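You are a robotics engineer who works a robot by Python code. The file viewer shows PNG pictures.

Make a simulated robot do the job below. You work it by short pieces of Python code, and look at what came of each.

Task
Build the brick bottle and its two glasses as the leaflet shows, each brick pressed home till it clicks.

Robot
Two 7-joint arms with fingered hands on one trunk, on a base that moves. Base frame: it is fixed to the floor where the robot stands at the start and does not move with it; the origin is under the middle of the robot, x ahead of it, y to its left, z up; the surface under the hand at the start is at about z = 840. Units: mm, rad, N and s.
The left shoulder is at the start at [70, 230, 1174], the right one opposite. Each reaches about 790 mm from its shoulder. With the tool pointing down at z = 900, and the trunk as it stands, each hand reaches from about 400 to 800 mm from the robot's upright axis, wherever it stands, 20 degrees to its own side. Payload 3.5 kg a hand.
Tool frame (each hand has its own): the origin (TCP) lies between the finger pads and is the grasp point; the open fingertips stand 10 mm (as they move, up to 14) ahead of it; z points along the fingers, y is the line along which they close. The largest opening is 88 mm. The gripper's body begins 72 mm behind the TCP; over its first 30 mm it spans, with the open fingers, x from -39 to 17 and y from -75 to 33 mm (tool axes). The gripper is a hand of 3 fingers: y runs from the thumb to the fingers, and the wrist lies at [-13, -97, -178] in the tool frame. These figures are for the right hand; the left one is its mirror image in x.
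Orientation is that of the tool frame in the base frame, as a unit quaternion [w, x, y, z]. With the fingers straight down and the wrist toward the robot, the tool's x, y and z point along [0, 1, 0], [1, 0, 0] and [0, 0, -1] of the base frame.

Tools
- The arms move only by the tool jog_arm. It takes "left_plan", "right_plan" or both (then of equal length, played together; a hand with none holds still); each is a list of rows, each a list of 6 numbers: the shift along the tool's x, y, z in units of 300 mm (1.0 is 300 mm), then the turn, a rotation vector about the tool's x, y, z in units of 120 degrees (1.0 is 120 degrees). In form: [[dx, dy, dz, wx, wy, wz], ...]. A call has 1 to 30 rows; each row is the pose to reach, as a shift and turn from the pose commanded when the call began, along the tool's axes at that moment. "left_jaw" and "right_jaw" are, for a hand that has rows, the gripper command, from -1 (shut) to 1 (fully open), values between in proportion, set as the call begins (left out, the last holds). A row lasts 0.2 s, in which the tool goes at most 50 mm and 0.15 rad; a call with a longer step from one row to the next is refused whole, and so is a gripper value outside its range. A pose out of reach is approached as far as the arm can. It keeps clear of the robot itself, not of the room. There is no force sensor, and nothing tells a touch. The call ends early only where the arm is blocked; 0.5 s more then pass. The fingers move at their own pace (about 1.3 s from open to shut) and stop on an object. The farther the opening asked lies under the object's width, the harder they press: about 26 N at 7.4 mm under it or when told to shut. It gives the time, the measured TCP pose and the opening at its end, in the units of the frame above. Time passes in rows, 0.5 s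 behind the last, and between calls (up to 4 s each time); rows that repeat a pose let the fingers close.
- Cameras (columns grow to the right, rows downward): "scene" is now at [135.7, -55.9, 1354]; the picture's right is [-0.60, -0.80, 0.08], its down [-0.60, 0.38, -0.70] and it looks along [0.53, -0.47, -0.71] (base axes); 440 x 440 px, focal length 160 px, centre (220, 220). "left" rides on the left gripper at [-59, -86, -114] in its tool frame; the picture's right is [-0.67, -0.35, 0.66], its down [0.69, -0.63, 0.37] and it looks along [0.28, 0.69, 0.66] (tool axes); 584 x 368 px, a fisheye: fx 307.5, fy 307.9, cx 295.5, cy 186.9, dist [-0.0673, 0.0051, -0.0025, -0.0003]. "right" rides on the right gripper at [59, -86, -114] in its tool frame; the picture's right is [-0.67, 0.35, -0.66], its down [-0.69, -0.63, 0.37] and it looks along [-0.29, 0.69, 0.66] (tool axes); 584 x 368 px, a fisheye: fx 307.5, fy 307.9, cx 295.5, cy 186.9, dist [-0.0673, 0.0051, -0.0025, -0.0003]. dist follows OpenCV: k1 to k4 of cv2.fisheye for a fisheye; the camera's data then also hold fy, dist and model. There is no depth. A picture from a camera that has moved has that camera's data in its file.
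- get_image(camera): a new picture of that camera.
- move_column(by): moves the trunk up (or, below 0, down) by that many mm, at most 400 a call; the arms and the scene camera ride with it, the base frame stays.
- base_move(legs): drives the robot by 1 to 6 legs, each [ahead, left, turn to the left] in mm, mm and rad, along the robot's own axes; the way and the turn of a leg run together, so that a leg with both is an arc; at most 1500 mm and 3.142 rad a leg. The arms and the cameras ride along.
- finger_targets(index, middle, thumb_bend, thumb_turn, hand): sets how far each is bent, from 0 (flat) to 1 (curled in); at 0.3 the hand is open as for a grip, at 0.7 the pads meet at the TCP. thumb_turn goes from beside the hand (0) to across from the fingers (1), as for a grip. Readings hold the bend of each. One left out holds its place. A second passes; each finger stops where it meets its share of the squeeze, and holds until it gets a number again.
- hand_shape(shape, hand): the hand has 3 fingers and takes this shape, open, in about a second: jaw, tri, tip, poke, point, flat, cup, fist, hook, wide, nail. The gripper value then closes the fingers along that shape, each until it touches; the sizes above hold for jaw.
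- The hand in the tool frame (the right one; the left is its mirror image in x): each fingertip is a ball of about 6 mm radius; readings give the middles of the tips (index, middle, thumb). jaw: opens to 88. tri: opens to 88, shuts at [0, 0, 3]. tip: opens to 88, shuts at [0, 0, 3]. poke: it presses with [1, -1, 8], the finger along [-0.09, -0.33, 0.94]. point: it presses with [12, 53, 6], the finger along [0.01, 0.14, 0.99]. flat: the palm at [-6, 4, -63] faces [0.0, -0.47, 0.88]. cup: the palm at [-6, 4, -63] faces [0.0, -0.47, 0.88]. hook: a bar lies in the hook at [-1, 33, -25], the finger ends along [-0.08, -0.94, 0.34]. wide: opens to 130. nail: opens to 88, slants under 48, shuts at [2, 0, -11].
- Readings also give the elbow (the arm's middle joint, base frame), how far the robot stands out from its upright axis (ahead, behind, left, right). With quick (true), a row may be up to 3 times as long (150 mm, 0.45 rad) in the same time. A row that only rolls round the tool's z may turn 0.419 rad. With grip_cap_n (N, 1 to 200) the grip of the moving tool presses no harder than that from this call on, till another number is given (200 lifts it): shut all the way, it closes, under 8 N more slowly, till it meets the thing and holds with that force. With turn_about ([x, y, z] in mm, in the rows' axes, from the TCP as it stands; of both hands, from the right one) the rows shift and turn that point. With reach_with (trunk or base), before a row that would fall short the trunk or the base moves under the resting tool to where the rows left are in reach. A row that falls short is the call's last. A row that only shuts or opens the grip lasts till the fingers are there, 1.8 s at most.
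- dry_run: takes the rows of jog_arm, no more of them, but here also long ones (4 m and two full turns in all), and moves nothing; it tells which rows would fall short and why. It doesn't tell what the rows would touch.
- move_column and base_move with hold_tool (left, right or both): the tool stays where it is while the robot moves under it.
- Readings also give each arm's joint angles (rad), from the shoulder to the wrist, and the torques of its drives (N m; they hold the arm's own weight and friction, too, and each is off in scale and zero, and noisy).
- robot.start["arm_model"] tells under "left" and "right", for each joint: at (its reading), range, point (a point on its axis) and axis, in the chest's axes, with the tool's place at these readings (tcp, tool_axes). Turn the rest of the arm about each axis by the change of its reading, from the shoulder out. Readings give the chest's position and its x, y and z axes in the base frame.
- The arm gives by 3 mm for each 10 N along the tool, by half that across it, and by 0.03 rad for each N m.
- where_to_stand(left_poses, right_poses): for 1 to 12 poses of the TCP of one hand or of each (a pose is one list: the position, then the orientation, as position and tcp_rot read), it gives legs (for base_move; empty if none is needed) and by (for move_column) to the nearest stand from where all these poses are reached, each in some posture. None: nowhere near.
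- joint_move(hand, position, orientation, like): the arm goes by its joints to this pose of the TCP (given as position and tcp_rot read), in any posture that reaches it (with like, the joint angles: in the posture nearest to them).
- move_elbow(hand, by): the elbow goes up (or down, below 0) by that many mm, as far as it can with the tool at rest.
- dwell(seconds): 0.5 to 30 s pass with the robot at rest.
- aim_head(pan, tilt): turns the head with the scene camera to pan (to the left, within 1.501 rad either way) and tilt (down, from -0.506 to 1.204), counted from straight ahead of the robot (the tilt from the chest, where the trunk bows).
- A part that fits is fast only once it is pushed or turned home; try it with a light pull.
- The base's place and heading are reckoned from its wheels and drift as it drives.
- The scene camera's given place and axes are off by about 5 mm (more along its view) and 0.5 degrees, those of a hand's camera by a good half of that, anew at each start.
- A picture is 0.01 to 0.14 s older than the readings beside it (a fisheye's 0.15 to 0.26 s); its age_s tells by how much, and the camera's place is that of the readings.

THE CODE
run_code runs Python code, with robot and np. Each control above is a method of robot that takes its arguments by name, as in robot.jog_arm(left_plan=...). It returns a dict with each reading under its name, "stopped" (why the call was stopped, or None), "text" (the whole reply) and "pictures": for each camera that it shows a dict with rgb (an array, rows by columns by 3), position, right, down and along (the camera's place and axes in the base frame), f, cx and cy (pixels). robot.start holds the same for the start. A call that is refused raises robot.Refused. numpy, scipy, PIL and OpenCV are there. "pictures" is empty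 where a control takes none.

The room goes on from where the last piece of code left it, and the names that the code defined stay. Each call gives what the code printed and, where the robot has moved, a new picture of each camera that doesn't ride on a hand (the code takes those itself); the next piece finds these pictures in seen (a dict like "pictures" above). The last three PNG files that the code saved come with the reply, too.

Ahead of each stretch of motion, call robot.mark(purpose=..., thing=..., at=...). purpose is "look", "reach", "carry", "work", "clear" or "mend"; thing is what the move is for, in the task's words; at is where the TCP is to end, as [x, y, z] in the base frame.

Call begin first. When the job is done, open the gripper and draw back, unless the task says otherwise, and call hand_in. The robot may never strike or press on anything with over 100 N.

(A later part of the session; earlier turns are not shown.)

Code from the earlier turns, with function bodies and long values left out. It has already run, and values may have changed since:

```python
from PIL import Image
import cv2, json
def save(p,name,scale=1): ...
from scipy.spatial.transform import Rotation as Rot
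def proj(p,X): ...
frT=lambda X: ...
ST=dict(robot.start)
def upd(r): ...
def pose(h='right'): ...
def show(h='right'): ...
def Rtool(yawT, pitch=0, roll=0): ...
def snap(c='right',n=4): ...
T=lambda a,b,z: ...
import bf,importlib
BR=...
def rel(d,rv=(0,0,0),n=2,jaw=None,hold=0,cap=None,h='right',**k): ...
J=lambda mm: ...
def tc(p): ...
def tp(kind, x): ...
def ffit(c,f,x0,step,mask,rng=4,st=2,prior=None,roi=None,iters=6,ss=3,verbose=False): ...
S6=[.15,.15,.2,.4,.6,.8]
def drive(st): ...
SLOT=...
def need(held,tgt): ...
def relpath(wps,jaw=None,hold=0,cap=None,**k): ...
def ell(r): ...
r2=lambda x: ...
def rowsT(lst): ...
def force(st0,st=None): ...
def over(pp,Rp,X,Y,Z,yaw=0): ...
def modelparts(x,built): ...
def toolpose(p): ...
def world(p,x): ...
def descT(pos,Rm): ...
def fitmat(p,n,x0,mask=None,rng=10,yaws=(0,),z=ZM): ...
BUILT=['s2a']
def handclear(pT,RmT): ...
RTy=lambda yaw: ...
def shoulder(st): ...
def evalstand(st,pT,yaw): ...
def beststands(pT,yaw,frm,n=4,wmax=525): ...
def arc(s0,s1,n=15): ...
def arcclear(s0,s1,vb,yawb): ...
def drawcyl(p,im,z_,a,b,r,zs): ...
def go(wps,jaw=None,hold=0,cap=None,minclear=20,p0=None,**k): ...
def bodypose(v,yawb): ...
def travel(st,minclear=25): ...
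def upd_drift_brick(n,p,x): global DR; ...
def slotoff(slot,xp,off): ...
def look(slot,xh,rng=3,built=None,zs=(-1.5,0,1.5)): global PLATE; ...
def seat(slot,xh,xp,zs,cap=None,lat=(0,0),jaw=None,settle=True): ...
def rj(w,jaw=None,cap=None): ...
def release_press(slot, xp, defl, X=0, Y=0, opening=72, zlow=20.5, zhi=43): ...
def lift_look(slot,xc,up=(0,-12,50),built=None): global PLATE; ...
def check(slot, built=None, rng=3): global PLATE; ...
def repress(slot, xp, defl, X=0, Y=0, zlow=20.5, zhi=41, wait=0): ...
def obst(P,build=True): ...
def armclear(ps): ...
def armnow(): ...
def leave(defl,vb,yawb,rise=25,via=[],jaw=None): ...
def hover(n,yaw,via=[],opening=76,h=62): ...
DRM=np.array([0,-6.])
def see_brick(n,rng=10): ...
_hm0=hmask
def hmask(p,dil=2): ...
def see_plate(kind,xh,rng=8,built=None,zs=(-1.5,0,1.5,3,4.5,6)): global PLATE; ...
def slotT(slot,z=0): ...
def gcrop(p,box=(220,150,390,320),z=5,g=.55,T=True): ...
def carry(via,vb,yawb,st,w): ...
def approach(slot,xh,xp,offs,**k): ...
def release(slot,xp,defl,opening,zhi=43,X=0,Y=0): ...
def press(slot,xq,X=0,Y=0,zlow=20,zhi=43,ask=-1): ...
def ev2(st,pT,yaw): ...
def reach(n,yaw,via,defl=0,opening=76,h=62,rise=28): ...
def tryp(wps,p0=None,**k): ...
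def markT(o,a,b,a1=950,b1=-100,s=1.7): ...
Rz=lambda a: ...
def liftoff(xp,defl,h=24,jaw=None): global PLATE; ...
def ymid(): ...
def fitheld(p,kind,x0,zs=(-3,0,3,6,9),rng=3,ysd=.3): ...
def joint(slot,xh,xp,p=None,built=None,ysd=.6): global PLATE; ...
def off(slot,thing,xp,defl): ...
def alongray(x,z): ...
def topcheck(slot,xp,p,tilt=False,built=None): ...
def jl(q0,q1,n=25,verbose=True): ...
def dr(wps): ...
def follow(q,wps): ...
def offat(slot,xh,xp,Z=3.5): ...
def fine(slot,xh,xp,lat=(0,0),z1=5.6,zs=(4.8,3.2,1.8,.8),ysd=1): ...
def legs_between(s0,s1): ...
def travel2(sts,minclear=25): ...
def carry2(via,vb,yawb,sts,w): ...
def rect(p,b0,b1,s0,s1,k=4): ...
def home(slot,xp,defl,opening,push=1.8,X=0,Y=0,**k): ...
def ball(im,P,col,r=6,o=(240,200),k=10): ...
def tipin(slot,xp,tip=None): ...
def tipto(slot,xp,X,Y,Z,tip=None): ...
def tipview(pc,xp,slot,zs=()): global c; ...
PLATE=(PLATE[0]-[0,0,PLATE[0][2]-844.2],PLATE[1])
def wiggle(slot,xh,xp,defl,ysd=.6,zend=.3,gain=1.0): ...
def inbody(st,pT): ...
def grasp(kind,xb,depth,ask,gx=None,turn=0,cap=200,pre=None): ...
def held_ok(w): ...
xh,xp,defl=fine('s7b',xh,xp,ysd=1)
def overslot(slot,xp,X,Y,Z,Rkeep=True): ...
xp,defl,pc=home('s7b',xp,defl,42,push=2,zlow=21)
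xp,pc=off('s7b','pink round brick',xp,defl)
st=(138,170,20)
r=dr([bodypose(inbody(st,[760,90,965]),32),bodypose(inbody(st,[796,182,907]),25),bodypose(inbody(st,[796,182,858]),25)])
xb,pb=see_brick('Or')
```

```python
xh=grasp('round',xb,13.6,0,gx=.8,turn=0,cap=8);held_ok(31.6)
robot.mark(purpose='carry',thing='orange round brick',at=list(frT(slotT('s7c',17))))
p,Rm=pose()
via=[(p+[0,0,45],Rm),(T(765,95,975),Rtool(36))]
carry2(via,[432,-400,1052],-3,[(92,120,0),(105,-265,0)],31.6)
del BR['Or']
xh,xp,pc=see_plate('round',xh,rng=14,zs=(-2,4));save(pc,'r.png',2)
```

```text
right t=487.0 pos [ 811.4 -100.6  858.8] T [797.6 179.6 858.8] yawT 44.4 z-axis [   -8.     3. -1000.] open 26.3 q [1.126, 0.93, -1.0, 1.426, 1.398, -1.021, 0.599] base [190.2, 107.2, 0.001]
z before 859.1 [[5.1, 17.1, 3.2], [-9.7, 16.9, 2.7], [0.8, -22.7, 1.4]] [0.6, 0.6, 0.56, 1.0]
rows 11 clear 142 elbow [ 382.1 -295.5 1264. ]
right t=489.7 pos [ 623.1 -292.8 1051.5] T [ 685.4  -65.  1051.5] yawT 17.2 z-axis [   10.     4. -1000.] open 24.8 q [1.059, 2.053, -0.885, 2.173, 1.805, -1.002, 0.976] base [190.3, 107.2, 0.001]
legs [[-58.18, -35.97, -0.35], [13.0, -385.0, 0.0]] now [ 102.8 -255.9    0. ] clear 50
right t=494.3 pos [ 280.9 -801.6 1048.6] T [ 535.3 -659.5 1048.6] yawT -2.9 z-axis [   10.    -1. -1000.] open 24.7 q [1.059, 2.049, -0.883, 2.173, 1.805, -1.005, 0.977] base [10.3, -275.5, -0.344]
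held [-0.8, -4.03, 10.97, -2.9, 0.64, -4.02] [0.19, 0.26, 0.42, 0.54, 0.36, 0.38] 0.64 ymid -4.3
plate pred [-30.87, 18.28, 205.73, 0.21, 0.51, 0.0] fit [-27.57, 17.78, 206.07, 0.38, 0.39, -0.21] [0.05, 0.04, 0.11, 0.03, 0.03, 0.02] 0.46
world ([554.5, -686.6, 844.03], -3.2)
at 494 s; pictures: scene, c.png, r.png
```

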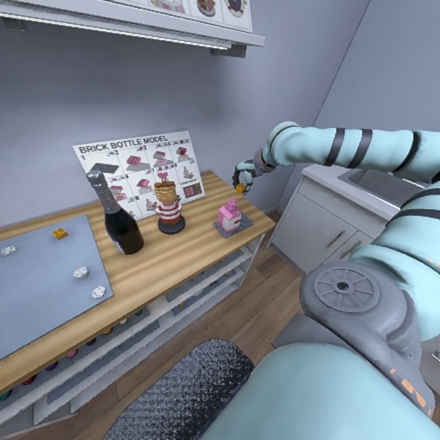

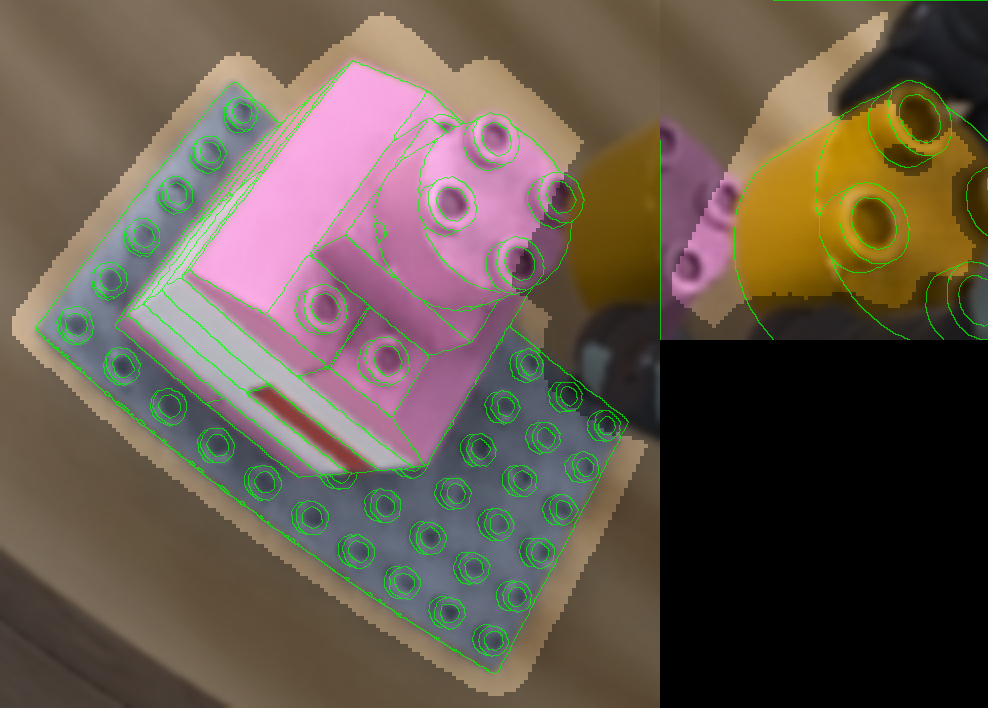

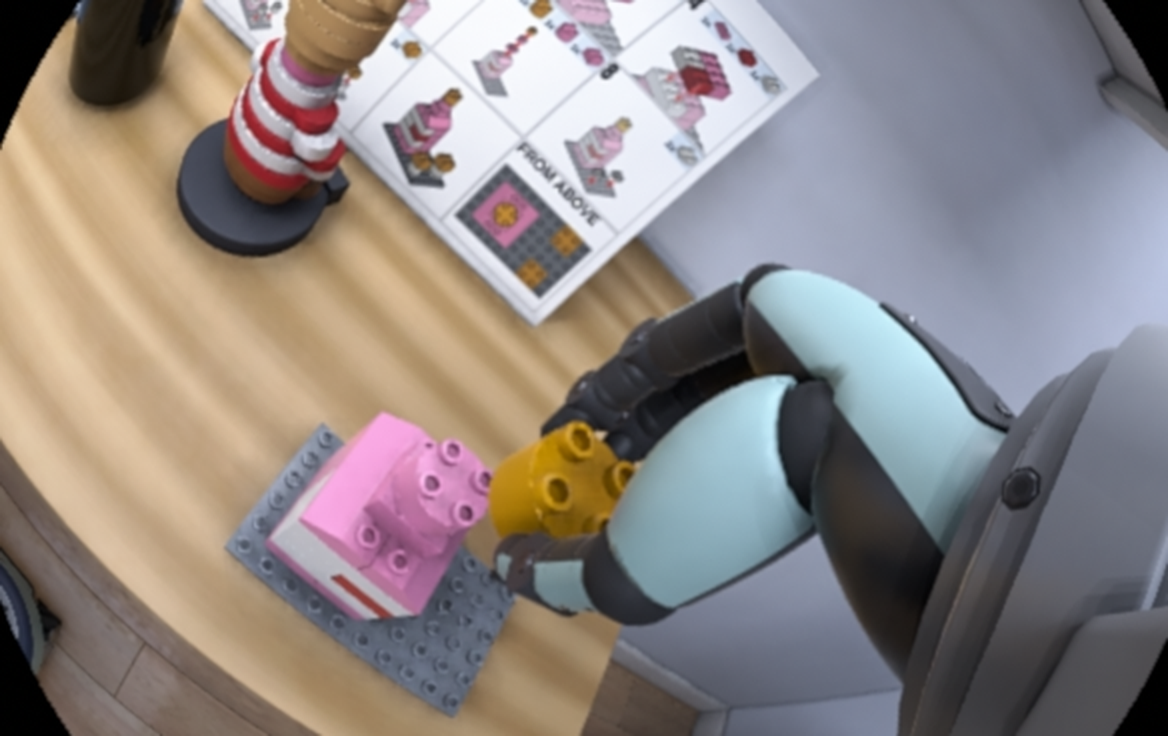

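```python
_hmask0=hmask
def hmask(p,dil=2):
    m=_hmask0(p,dil);I=p['rgb'].astype(float);o=(I[...,0]>1.15*I[...,1])&(I[...,1]>2.2*I[...,2])&(I[...,0]>35)
    o=cv2.erode(cv2.morphologyEx(o.astype(np.uint8),cv2.MORPH_CLOSE,ell(2)),ell(1))>0
    return m&~o
pc=snap('right',10)
for z0 in(12,14):
    x,v=fitheld(pc,'round',[0,-4,z0,0,0,0],zs=(-.5,.5),ysd=2)
x0=np.array([0,-3.8,13.3,0,0,0]);x,sd,v=ffit(tc(pc),lambda x:[tp('round',x)],x0,S6,hmask(pc),rng=0,iters=10,prior=(x0,[3,.5,3,10,.4,.4]));print(r2(x),r2(sd),v.cost)
Image.fromarray(bf.overlay(v,9)).save('c.png')
```

```text
held [-1.33, -2.3, 13.34, -2.43, -0.03, -2.73] [0.17, 0.32, 0.32, 0.26, 0.32, 0.32] 0.67 ymid -4.3
held [-1.35, -2.25, 13.41, -2.51, -0.04, -2.69] [0.17, 0.31, 0.32, 0.26, 0.32, 0.32] 0.68 ymid -4.3
[-0.38, -3.01, 12.65, -2.65, 0.13, -1.27] [0.19, 0.27, 0.3, 0.26, 0.25, 0.26] 0.7142506448255163
at 494 s; pictures: c.png
```

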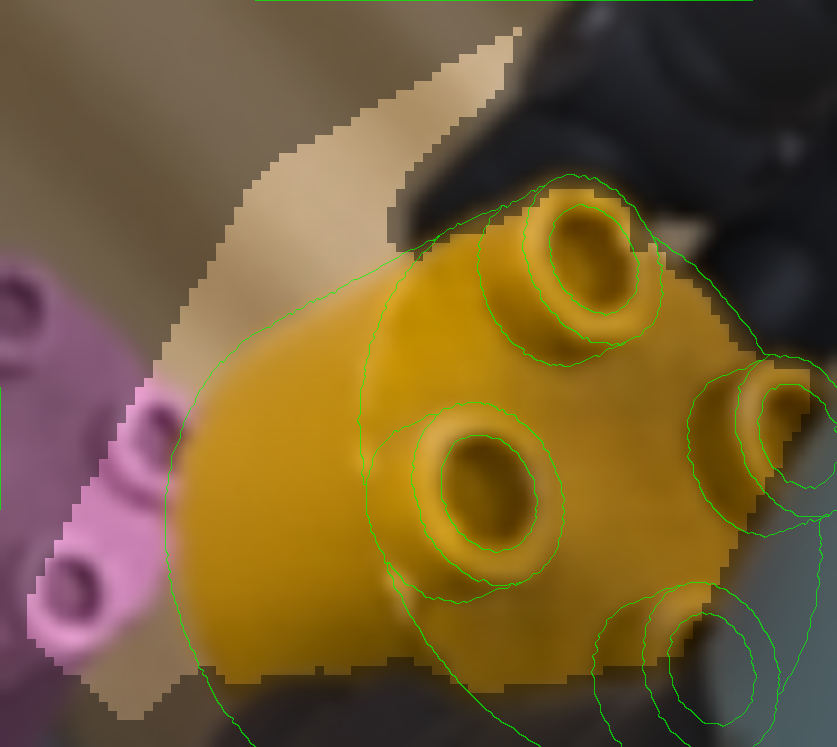

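```python
_shape0=bf.shape
def _shape(kind):
    nx,ny,H,hx,hy,pl=_shape0(kind)
    if kind in('round','rplate'): hx=hy=bf.DIM['rr']
    return nx,ny,H,hx,hy,pl
bf.shape=_shape
for rr in(15.8,15.5,15.2,14.9,14.6):
    bf.DIM['rr']=rr
    x,sd,v=ffit(tc(pb),lambda x:[tp('round',list(x)+list(xb[4:]))],xb[:4],[.25,.25,.35,.6],hmask(pb),rng=0,prior=(xb[:4],[30,30,1.5,20]))
    x2,sd,v2=ffit(tc(pc),lambda x:[tp('round',x)],np.array([-.4,-3,13,-2.6,0,-1]),S6,hmask(pc),rng=0,iters=10)
    print(rr,r2(x),round(v.cost,4),'|',r2(x2),round(v2.cost,4))
```

```text
15.8 [0.11, 0.84, 63.03, 0.65] 0.4153 | [-1.38, -2.12, 13.53, -2.55, -0.13, -2.62] 0.6739
15.5 [0.64, 0.03, 61.64, 0.68] 0.4023 | [-0.89, -2.81, 12.91, -2.44, 0.29, -2.28] 0.6734
15.2 [1.17, -0.77, 60.26, 0.61] 0.4082 | [-0.38, -3.45, 12.26, -2.45, 0.53, -1.9] 0.6761
14.9 [1.66, -1.52, 58.98, 0.64] 0.4285 | [0.13, -4.07, 11.58, -2.51, 0.77, -1.62] 0.6803
14.6 [2.13, -2.22, 57.79, 0.56] 0.4688 | [0.61, -4.62, 11.0, -2.55, 0.95, -1.22] 0.699
at 494 s; pictures: none, as the robot has not moved
```

```python
bf.DIM['rr']=15.65
xh=np.array([-.9,-2.7,13.1,-2.5,.1,-2.0])
xp=approach('s7c',xh,xp,[(0,-4,34),(0,0,9)],vmax=28)
xh,xp,pc=joint('s7c',xh,xp,ysd=1)
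robot.mark(purpose='work',thing='orange round brick',at=list(pose()[0]-[0,0,9]))
xh,xp,defl=fine('s7c',xh,xp,ysd=1)
```

```text
right t=496.0 pos [ 304.3 -803.9 1000.9] T [ 558.1 -653.7 1000.9] yawT -5.4 z-axis [  17.   30. -999.] open 24.7 q [0.986, 1.913, -0.915, 2.136, 1.6, -0.972, 1.129] base [10.3, -275.5, -0.344]
joint held [-1.33, -2.64, 13.28, -2.74, 0.75, -2.66] [0.12, 0.25, 0.26, 0.2, 0.24, 0.23] plate [-38.27, -1.63, 155.64, -2.32, 0.1, -1.86] 0.41 | off slot [-0.33, 0.05, 9.08] [0.43, -0.69, -0.77]
right t=497.3 pos [ 304.1 -804.9  997.6] T [ 558.3 -654.7  997.6] yawT -5.8 z-axis [  32.   39. -999.] open 24.7 q [0.972, 1.923, -0.923, 2.14, 1.578, -0.932, 1.138] base [10.3, -275.5, -0.344]
F [ 1.1  0.1 -0.7] [[5.1, 16.5, 4.0], [-9.7, 16.9, 2.7], [1.0, -21.2, 2.3]]
joint held [-1.56, -2.16, 13.76, -2.69, 0.52, -2.57] [0.12, 0.23, 0.24, 0.2, 0.22, 0.22] plate [-39.15, -1.93, 151.49, -2.84, 0.64, -2.74] 0.44 | off slot [0.98, -0.25, 4.95] [-0.15, 0.14, 0.17]
right t=498.8 pos [ 305.4 -802.6  994.3] T [ 558.7 -652.1  994.3] yawT -5.8 z-axis [  32.   39. -999.] open 24.8 q [0.967, 1.916, -0.927, 2.143, 1.559, -0.929, 1.15] base [10.3, -275.5, -0.344]
F [-2.   0.2 -2.1] [[5.1, 16.5, 4.0], [-9.7, 16.9, 2.7], [1.0, -21.2, 2.3]]
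joint held [-1.32, -2.95, 12.39, -2.89, 0.85, -3.64] [0.08, 0.12, 0.14, 0.19, 0.2, 0.23] plate [-39.6, -2.83, 148.17, -2.68, 0.64, -2.73] 0.41 | off slot [0.19, -0.16, 3.04] [0.22, -0.26, -0.9]
deflection 0.7709077737942209
at Z=3.5 [-0.04, -0.49, 3.5]
at 499 s; pictures: scene, c.png
```

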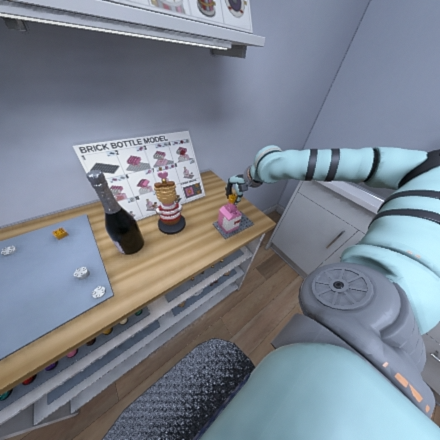

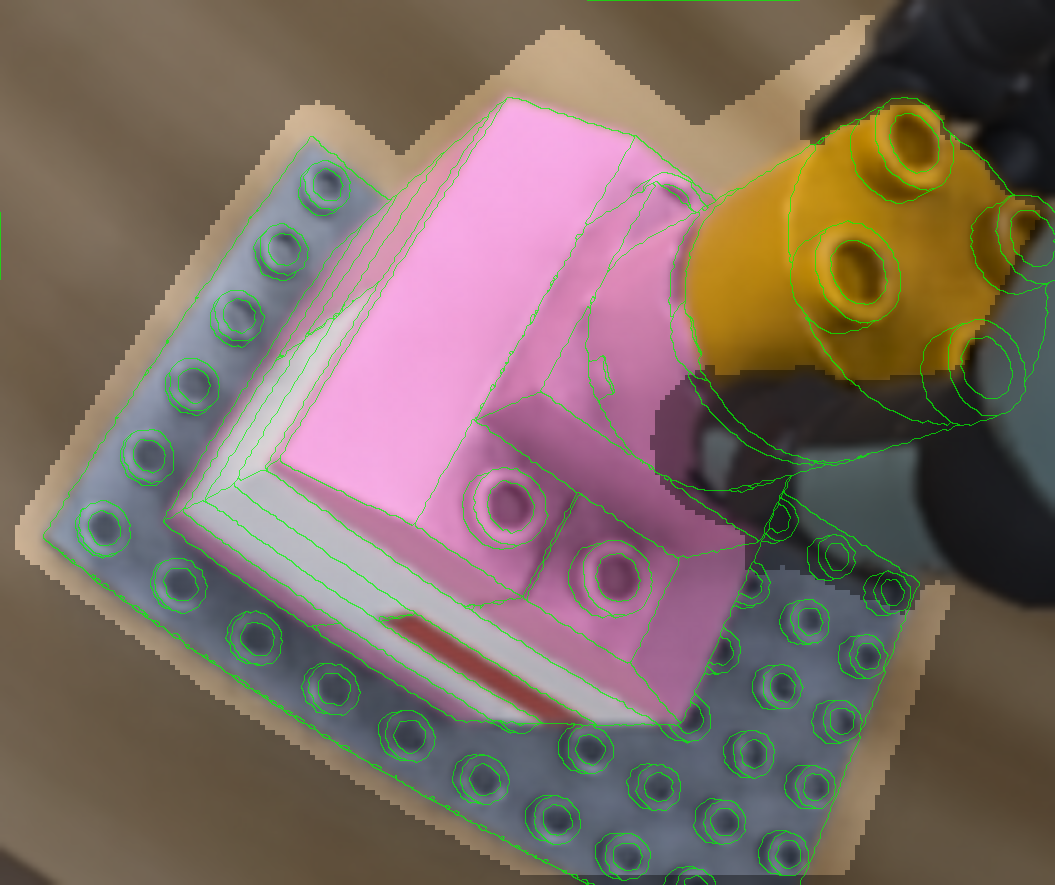

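```python
xp,defl,pc=home('s7c',xp,defl,42,push=2.2,zlow=21.5)
```

```text
shut to 0.0
right t=504.7 pos [ 301.  -803.9 1009.3] T [ 555.  -654.8 1009.3] yawT -5.8 z-axis [   14.    -8. -1000.] open 0.0 q [0.986, 1.915, -0.888, 2.147, 1.592, -1.023, 1.157] base [10.3, -275.5, -0.344]
F [ -5.2   3.3 -14.8]
plate pred [-29.69, 0.13, 165.5, -2.64, 0.6, 0.24] fit [-29.55, -2.29, 166.17, -1.75, 0.8, 0.11] 0.44 world ([552.13, -684.12, 843.75], -4.1)
s7c height 1.19 tilt about X 1.64 about Y -2.18 [0.21, 0.28, 0.24]
deflection 10.256231072389795 [[6.5, 1.0, 1.7], [-8.8, -0.1, 1.3], [-0.4, 5.5, 2.0]]
s7c top height [0.78, 1.34, -2.03] [0.25, 0.32, 0.26]
at 505 s; pictures: scene, c.png, r.png
```

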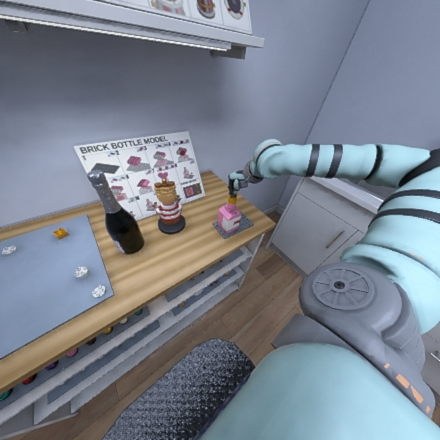

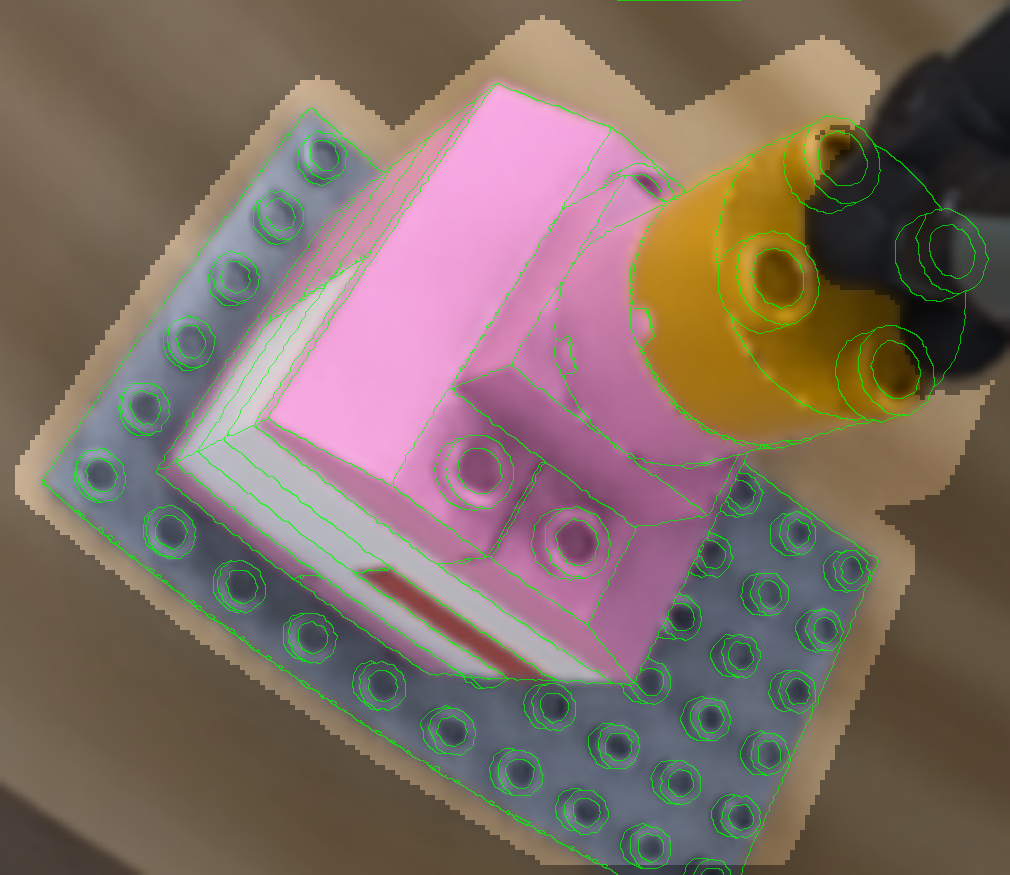

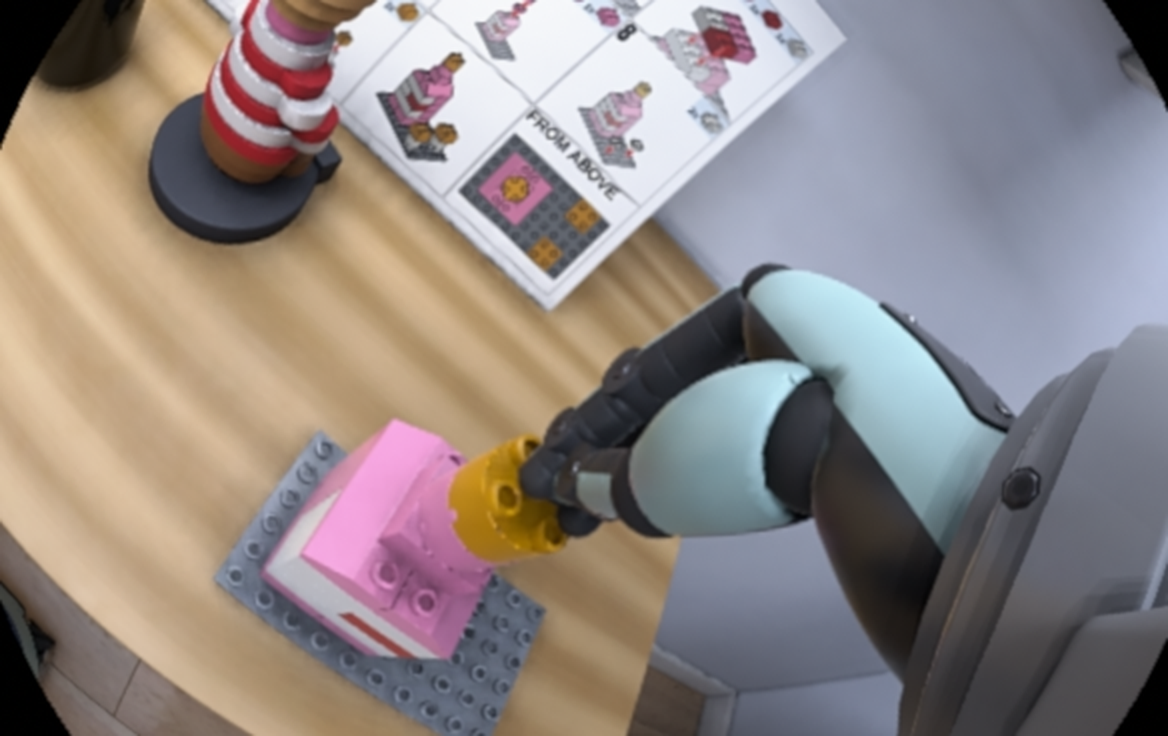

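```python
topcheck('s7c',xp,pc,built=BUILT)
rel([0,0,2.5],n=1,hold=1);defl+=2.5
BUILT.append('s7c')
xp,pc=off('s7c','orange round brick',xp,defl)
upd(robot.dwell(seconds=.5))
xp,pc=check('s7c');topcheck('s7c',xp,pc);topcheck('s7c',xp,pc,True)
im=Image.fromarray(pc['rgb']).crop((170,200,310,310)).resize((1260,990),Image.BICUBIC);im.save('z.png')
```

```text
s7c top height [-0.49] [0.1]
plate pred [-30.1, -1.97, 189.95, -1.89, 0.2, -0.25] fit [-29.23, -0.55, 190.72, -1.26, 0.07, -0.2] [0.04, 0.04, 0.09, 0.03, 0.02, 0.02] 0.46
world ([553.63, -683.41, 842.99], -4.7)
plate moved [1.66, 0.17, -0.77] [[6.3, 3.9, 3.7], [-8.9, 0.4, 2.1], [-0.2, 5.3, 0.4]]
plate pred [-29.2, -0.55, 190.46, -1.27, 0.05, -0.2] fit [-29.06, -0.41, 190.77, -1.35, 0.12, -0.17] 0.46 world ([553.78, -683.28, 842.68], -4.6)
s7c height -0.38 tilt about X 0.25 about Y -0.53 [0.15, 0.19, 0.17]
s7c top height [-0.56] [0.11]
s7c top height [-0.29, 0.06, -0.76] [0.15, 0.19, 0.18]
at 507 s; pictures: scene, c.png, r.png, z.png
```

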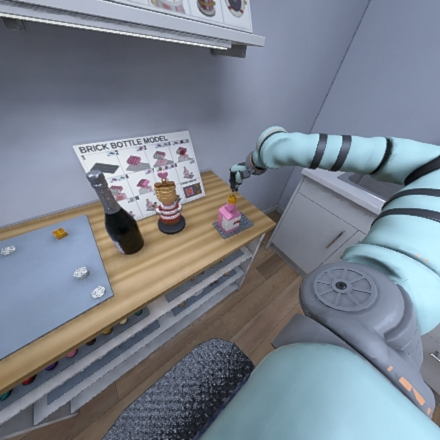

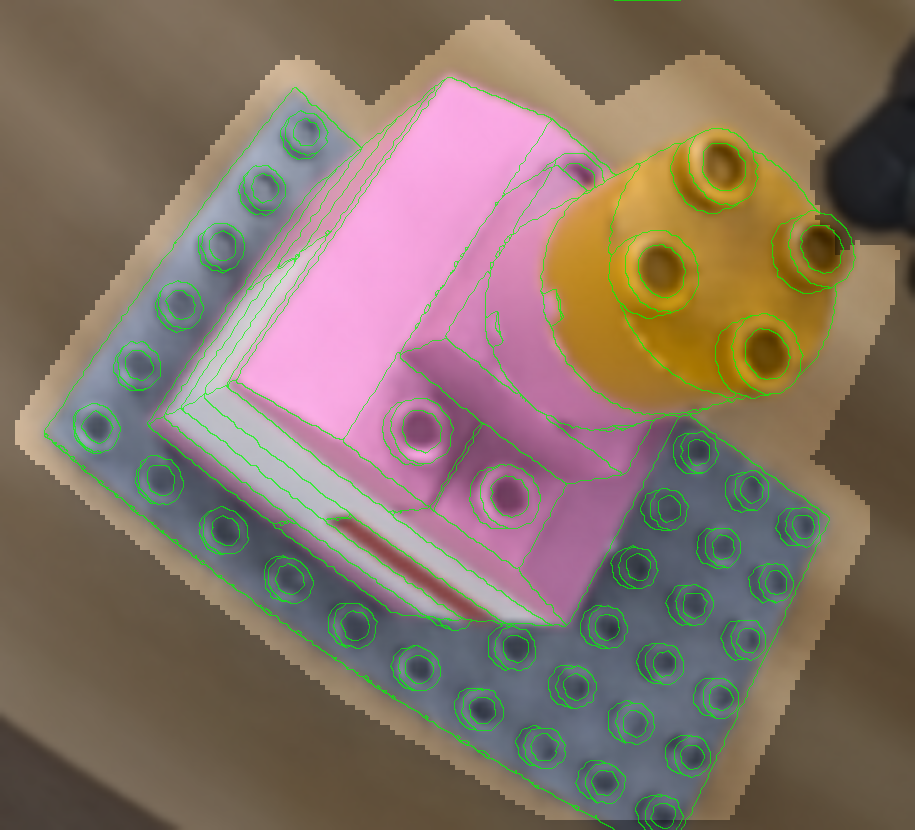

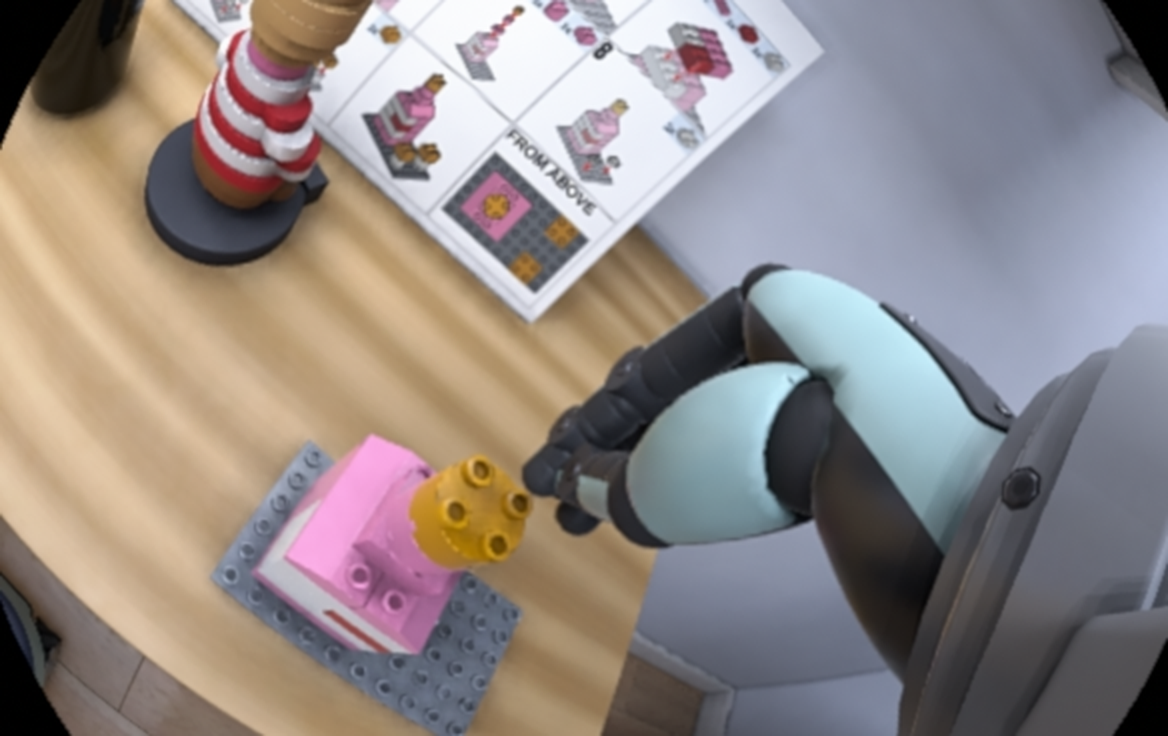

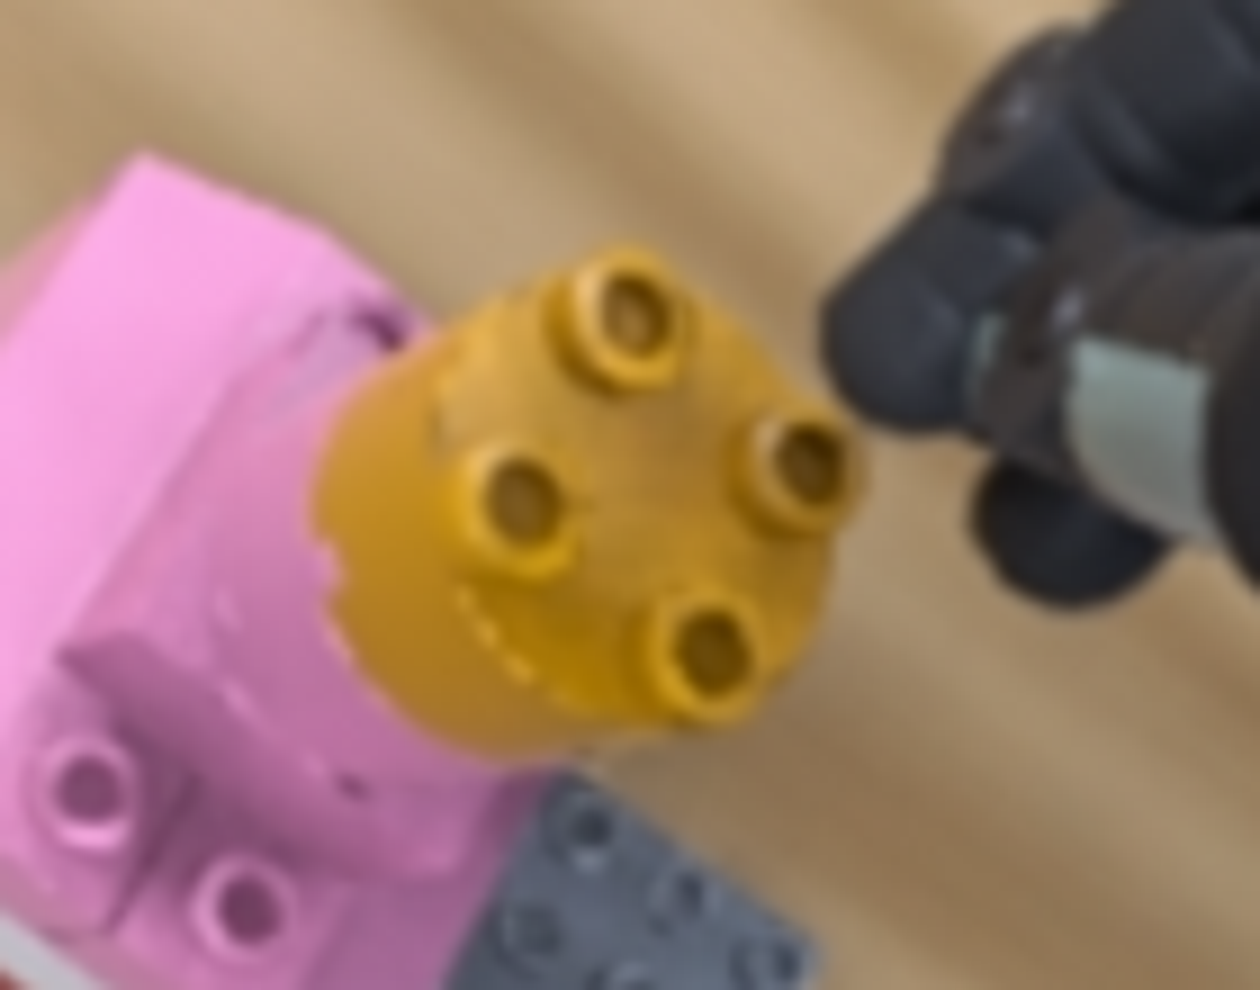

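```python
HF=np.array([[5,27,3,7],[-9,27,3,7],[0,-27,3,7],[5,36,-25,10],[-9,36,-25,10],[8,32,-55,12],[-9,32,-55,12],[0,-35,-30,10],[0,-40,-60,16],[17,33,-72,0],[17,33,-102,0],[17,-75,-72,0],[17,-75,-102,0],[17,-20,-72,0],[17,-20,-102,0],[-12,-62,-135,45],[-13,-97,-178,52],[59,-86,-120,25],[40,-92,-138,20],[25,-95,-150,25]],float)
def towerd(P):
    def box(x0,x1,y0,y1,z1): return np.linalg.norm(np.maximum(np.c_[np.maximum(x0-P[:,0],P[:,0]-x1),np.maximum(y0-P[:,1],P[:,1]-y1),P[:,2]-z1],0),axis=1)
    return np.min([box(-64,0,-32,32,84),box(-56,-8,-32,32,91),box(-48,-16,-32,32,100),box(-48,-16,-16,16,116),np.hypot(np.maximum(np.hypot(P[:,0]+32,P[:,1])-16,0),np.maximum(P[:,2]-158,0))],0)
def towerclear(p,Rm,full=False):
    d=towerd((HF[:,:3]@Rm.T+p-PLATE[0])@PLATE[1])-HF[:,3];return (round(d.min()),int(d.argmin())) if full else d.min()
pyaw=descT(*PLATE)[1]
for s in('s8f','s8n','s10f'):
    print(s,slotT(s).round(),[(ps,min(towerclear(frT(slotT(s,z)),Rtool(pyaw+ps),True) for z in(8,14,30,60,100,150))) for ps in(0,8,15,25,45,90)])
robot.mark(purpose='reach',thing='white round plate',at=list(T(561,-188,858)))
go([(T(546,-540,1032),Rtool(5)),bodypose([435,-200,995],18),(T(548,-300,945),Rtool(24)),(T(561,-186,903),Rtool(24))],jaw=1)
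upd(robot.hand_shape(shape='nail',hand='right'));show();print(ST['right_fingertips'])
xb,pb=see_brick('Wp1')
```

```text
s8f [ 582. -734.  843.] [(0, (11, 17)), (8, (19, 17)), (15, (28, 17)), (25, (25, 5)), (45, (14, 5)), (90, (2, 3))]
s8n [ 518. -729.  843.] [(0, (28, 5)), (8, (24, 5)), (15, (20, 5)), (25, (15, 5)), (45, (8, 5)), (90, (2, 4))]
s10f [ 582. -734.  868.] [(0, (17, 17)), (8, (29, 17)), (15, (31, 5)), (25, (26, 5)), (45, (14, 5)), (90, (2, 3))]
rows 14 clear 33 elbow [ 467.  -520.6 1073.3]
right t=510.6 pos [ 466.6 -363.5  902.2] T [ 562.  -184.4  902.2] yawT 23.7 z-axis [   -7.    -7. -1000.] open 86.0 q [1.403, 0.445, -1.232, 1.84, 1.227, -1.7, 1.768] base [10.3, -275.5, -0.344]
right t=511.5 pos [ 466.8 -363.5  902.1] T [ 562.2 -184.3  902.1] yawT 23.9 z-axis [   -6.    -3. -1000.] open 88.0 q [1.403, 0.447, -1.23, 1.84, 1.225, -1.698, 1.768] base [10.3, -275.5, -0.344]
[[0.6, 48.9, 2.2], [-6.8, -3.0, -34.9], [0.2, -50.1, 1.3]]
Wp1 pred [-2.39, -3.23, 57.11, -0.2, -0.26, 0.43] fit [9.05, -0.4, 55.83, 0.46, -0.26, 0.43] [0.07, 0.11, 0.21, 0.1] 0.54
drift [1.8 0.4]
at 512 s; pictures: scene, r.png, c.png
```

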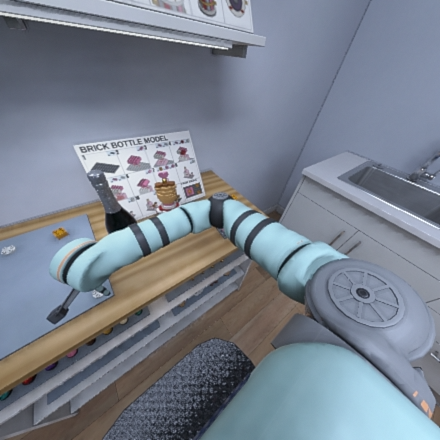

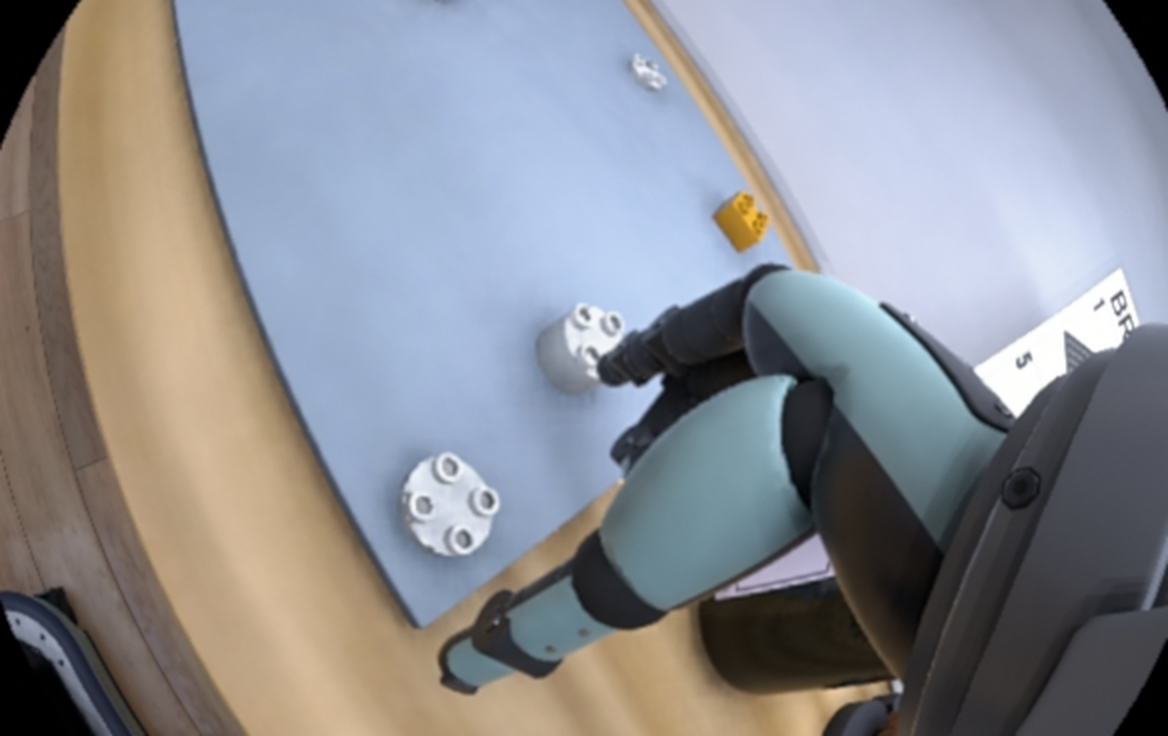

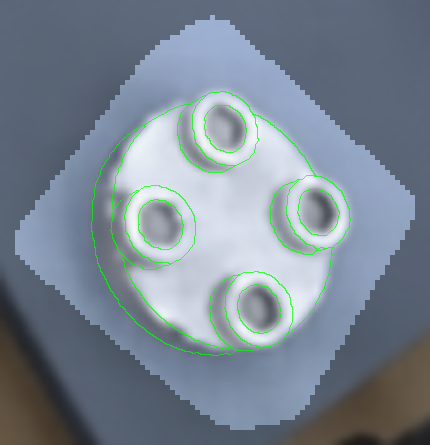

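```python
xb=alongray(xb,56.3)
tq,Rq=need(tp('rplate',[2.5,-2,26,8,0,0]),tp('rplate',xb))
relpath([(tq,Rq)],vmax=10,jaw=J(42));upd(robot.dwell(seconds=.5));show();print(ST['right_fingertips'],ST['right_bend'])
pb=snap('right',8);save(pb,'r.png',2);c=tc(pb)
im=cv2.resize(pb['rgb'][170:320,200:350],None,fx=8,fy=8,interpolation=cv2.INTER_CUBIC);im=(255*(im/255.)**.6).astype(np.uint8)
for f,col in zip(np.array(ST['right_fingertips'])+[2.4,-2.2,.8],[(0,255,0),(255,255,0),(255,0,0)]): ball(im,f,col,o=(200,170),k=8)
Image.fromarray(im).save('z.png')
```

```text
right t=513.5 pos [ 467.9 -357.7  870.7] T [ 561.3 -178.5  870.7] yawT 31.4 z-axis [    7.     2. -1000.] open 42.4 q [1.332, 0.445, -1.255, 1.808, 1.103, -1.522, 1.567] base [10.3, -275.5, -0.344]
[[-0.2, 27.5, -11.1], [-7.6, -3.5, -39.9], [-0.1, -28.0, -11.0]] [0.58, 0.93, 0.38, 1.0]
at 514 s; pictures: scene, r.png, z.png
```

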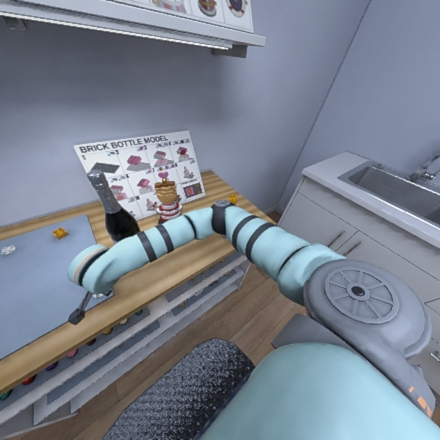

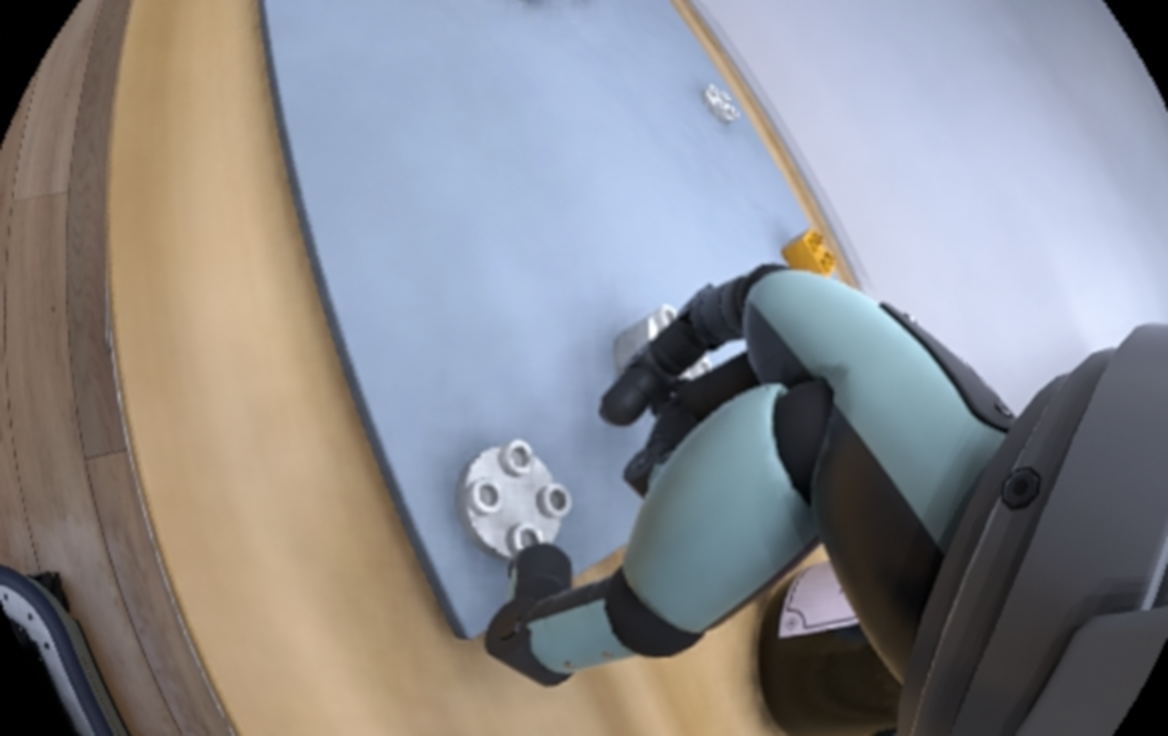

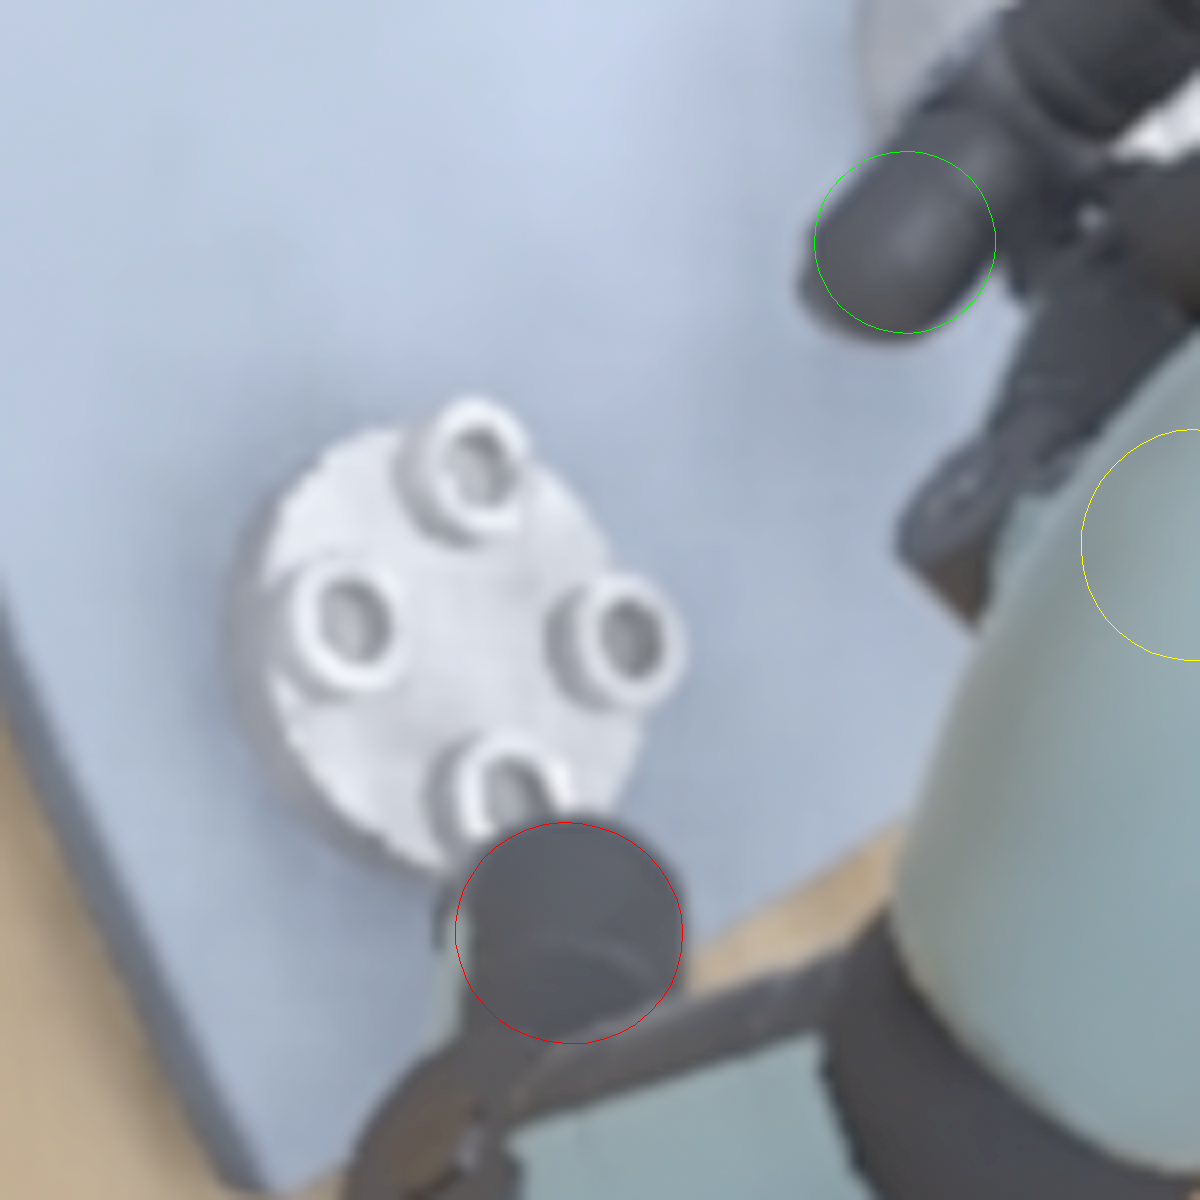

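```python
_hmask1=hmask
def hmask(p,dil=2):
    if p['st']['right_shape']!='nail': return _hmask1(p,dil)
    m=_hm0(p,0).astype(np.uint8);c=tc(p);F=np.array(p['st']['right_fingertips'])+[2.4,-2.2,.8]
    a=proj(c,F[2]);k=proj(c,F[2]+[0,-14,-8]);i=proj(c,F[0])
    cv2.line(m,tuple(a.round().astype(int)),tuple(k.round().astype(int)),1,31);cv2.line(m,tuple(k.round().astype(int)),(330,300),1,36)
    cv2.line(m,tuple(i.round().astype(int)),(370,150),1,27)
    return cv2.dilate(m,ell(dil))>0
def fitfree(p,kind,x0,zsd=1.):
    x,sd,v=ffit(tc(p),lambda x:[tp(kind,list(x)+list(x0[4:]))],np.array(x0[:4],float),[.25,.25,.35,.6],hmask(p),rng=3,st=1.5,prior=(np.array(x0[:4],float),[30,30,zsd,20]))
    x=np.r_[x,x0[4:]];print(kind,r2(x),r2(sd),round(v.cost,2));Image.fromarray(bf.overlay(v,7)).save('c.png');return x
xb2=fitfree(pb,'rplate',[2.5,-2,26,8,0,0])
tq,Rq=need(tp('rplate',[2.5,-2.3,-4,8,0,0]),tp('rplate',xb2));print(tq)
st0=dict(ST);u=Rq[:,2];rj([(tq-u*20,Rq),(tq-u*10,Rq),(tq-u*4,Rq),(tq-u*1,Rq),(tq,Rq)]);upd(robot.dwell(seconds=.5));show();print(force(st0),ST['right_fingertips'])
pb=snap('right',8);save(pb,'r.png',2);xb3=fitfree(pb,'rplate',[2.5,-2.3,-3,8,0,0],1.5)
```

```text
rplate [3.56, -2.55, 24.78, 8.17, 0.0, 0.0] [0.06, 0.09, 0.15, 0.1] 0.54
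[ 1.  -0.3 28.8]
right t=515.2 pos [ 469.  -356.6  843.6] T [ 561.9 -177.1  843.6] yawT 31.4 z-axis [    4.     2. -1000.] open 42.4 q [1.285, 0.422, -1.283, 1.766, 1.031, -1.473, 1.545] base [10.3, -275.5, -0.344]
[ 0.6  1.3 -3.8] [[-0.2, 27.5, -11.1], [-7.6, -3.5, -39.9], [-0.6, -28.7, -12.3]]
rplate [2.28, -2.41, -1.88, 8.01, 0.0, 0.0] [0.09, 0.14, 0.18, 0.13] 0.71
at 515 s; pictures: scene, r.png, c.png
```

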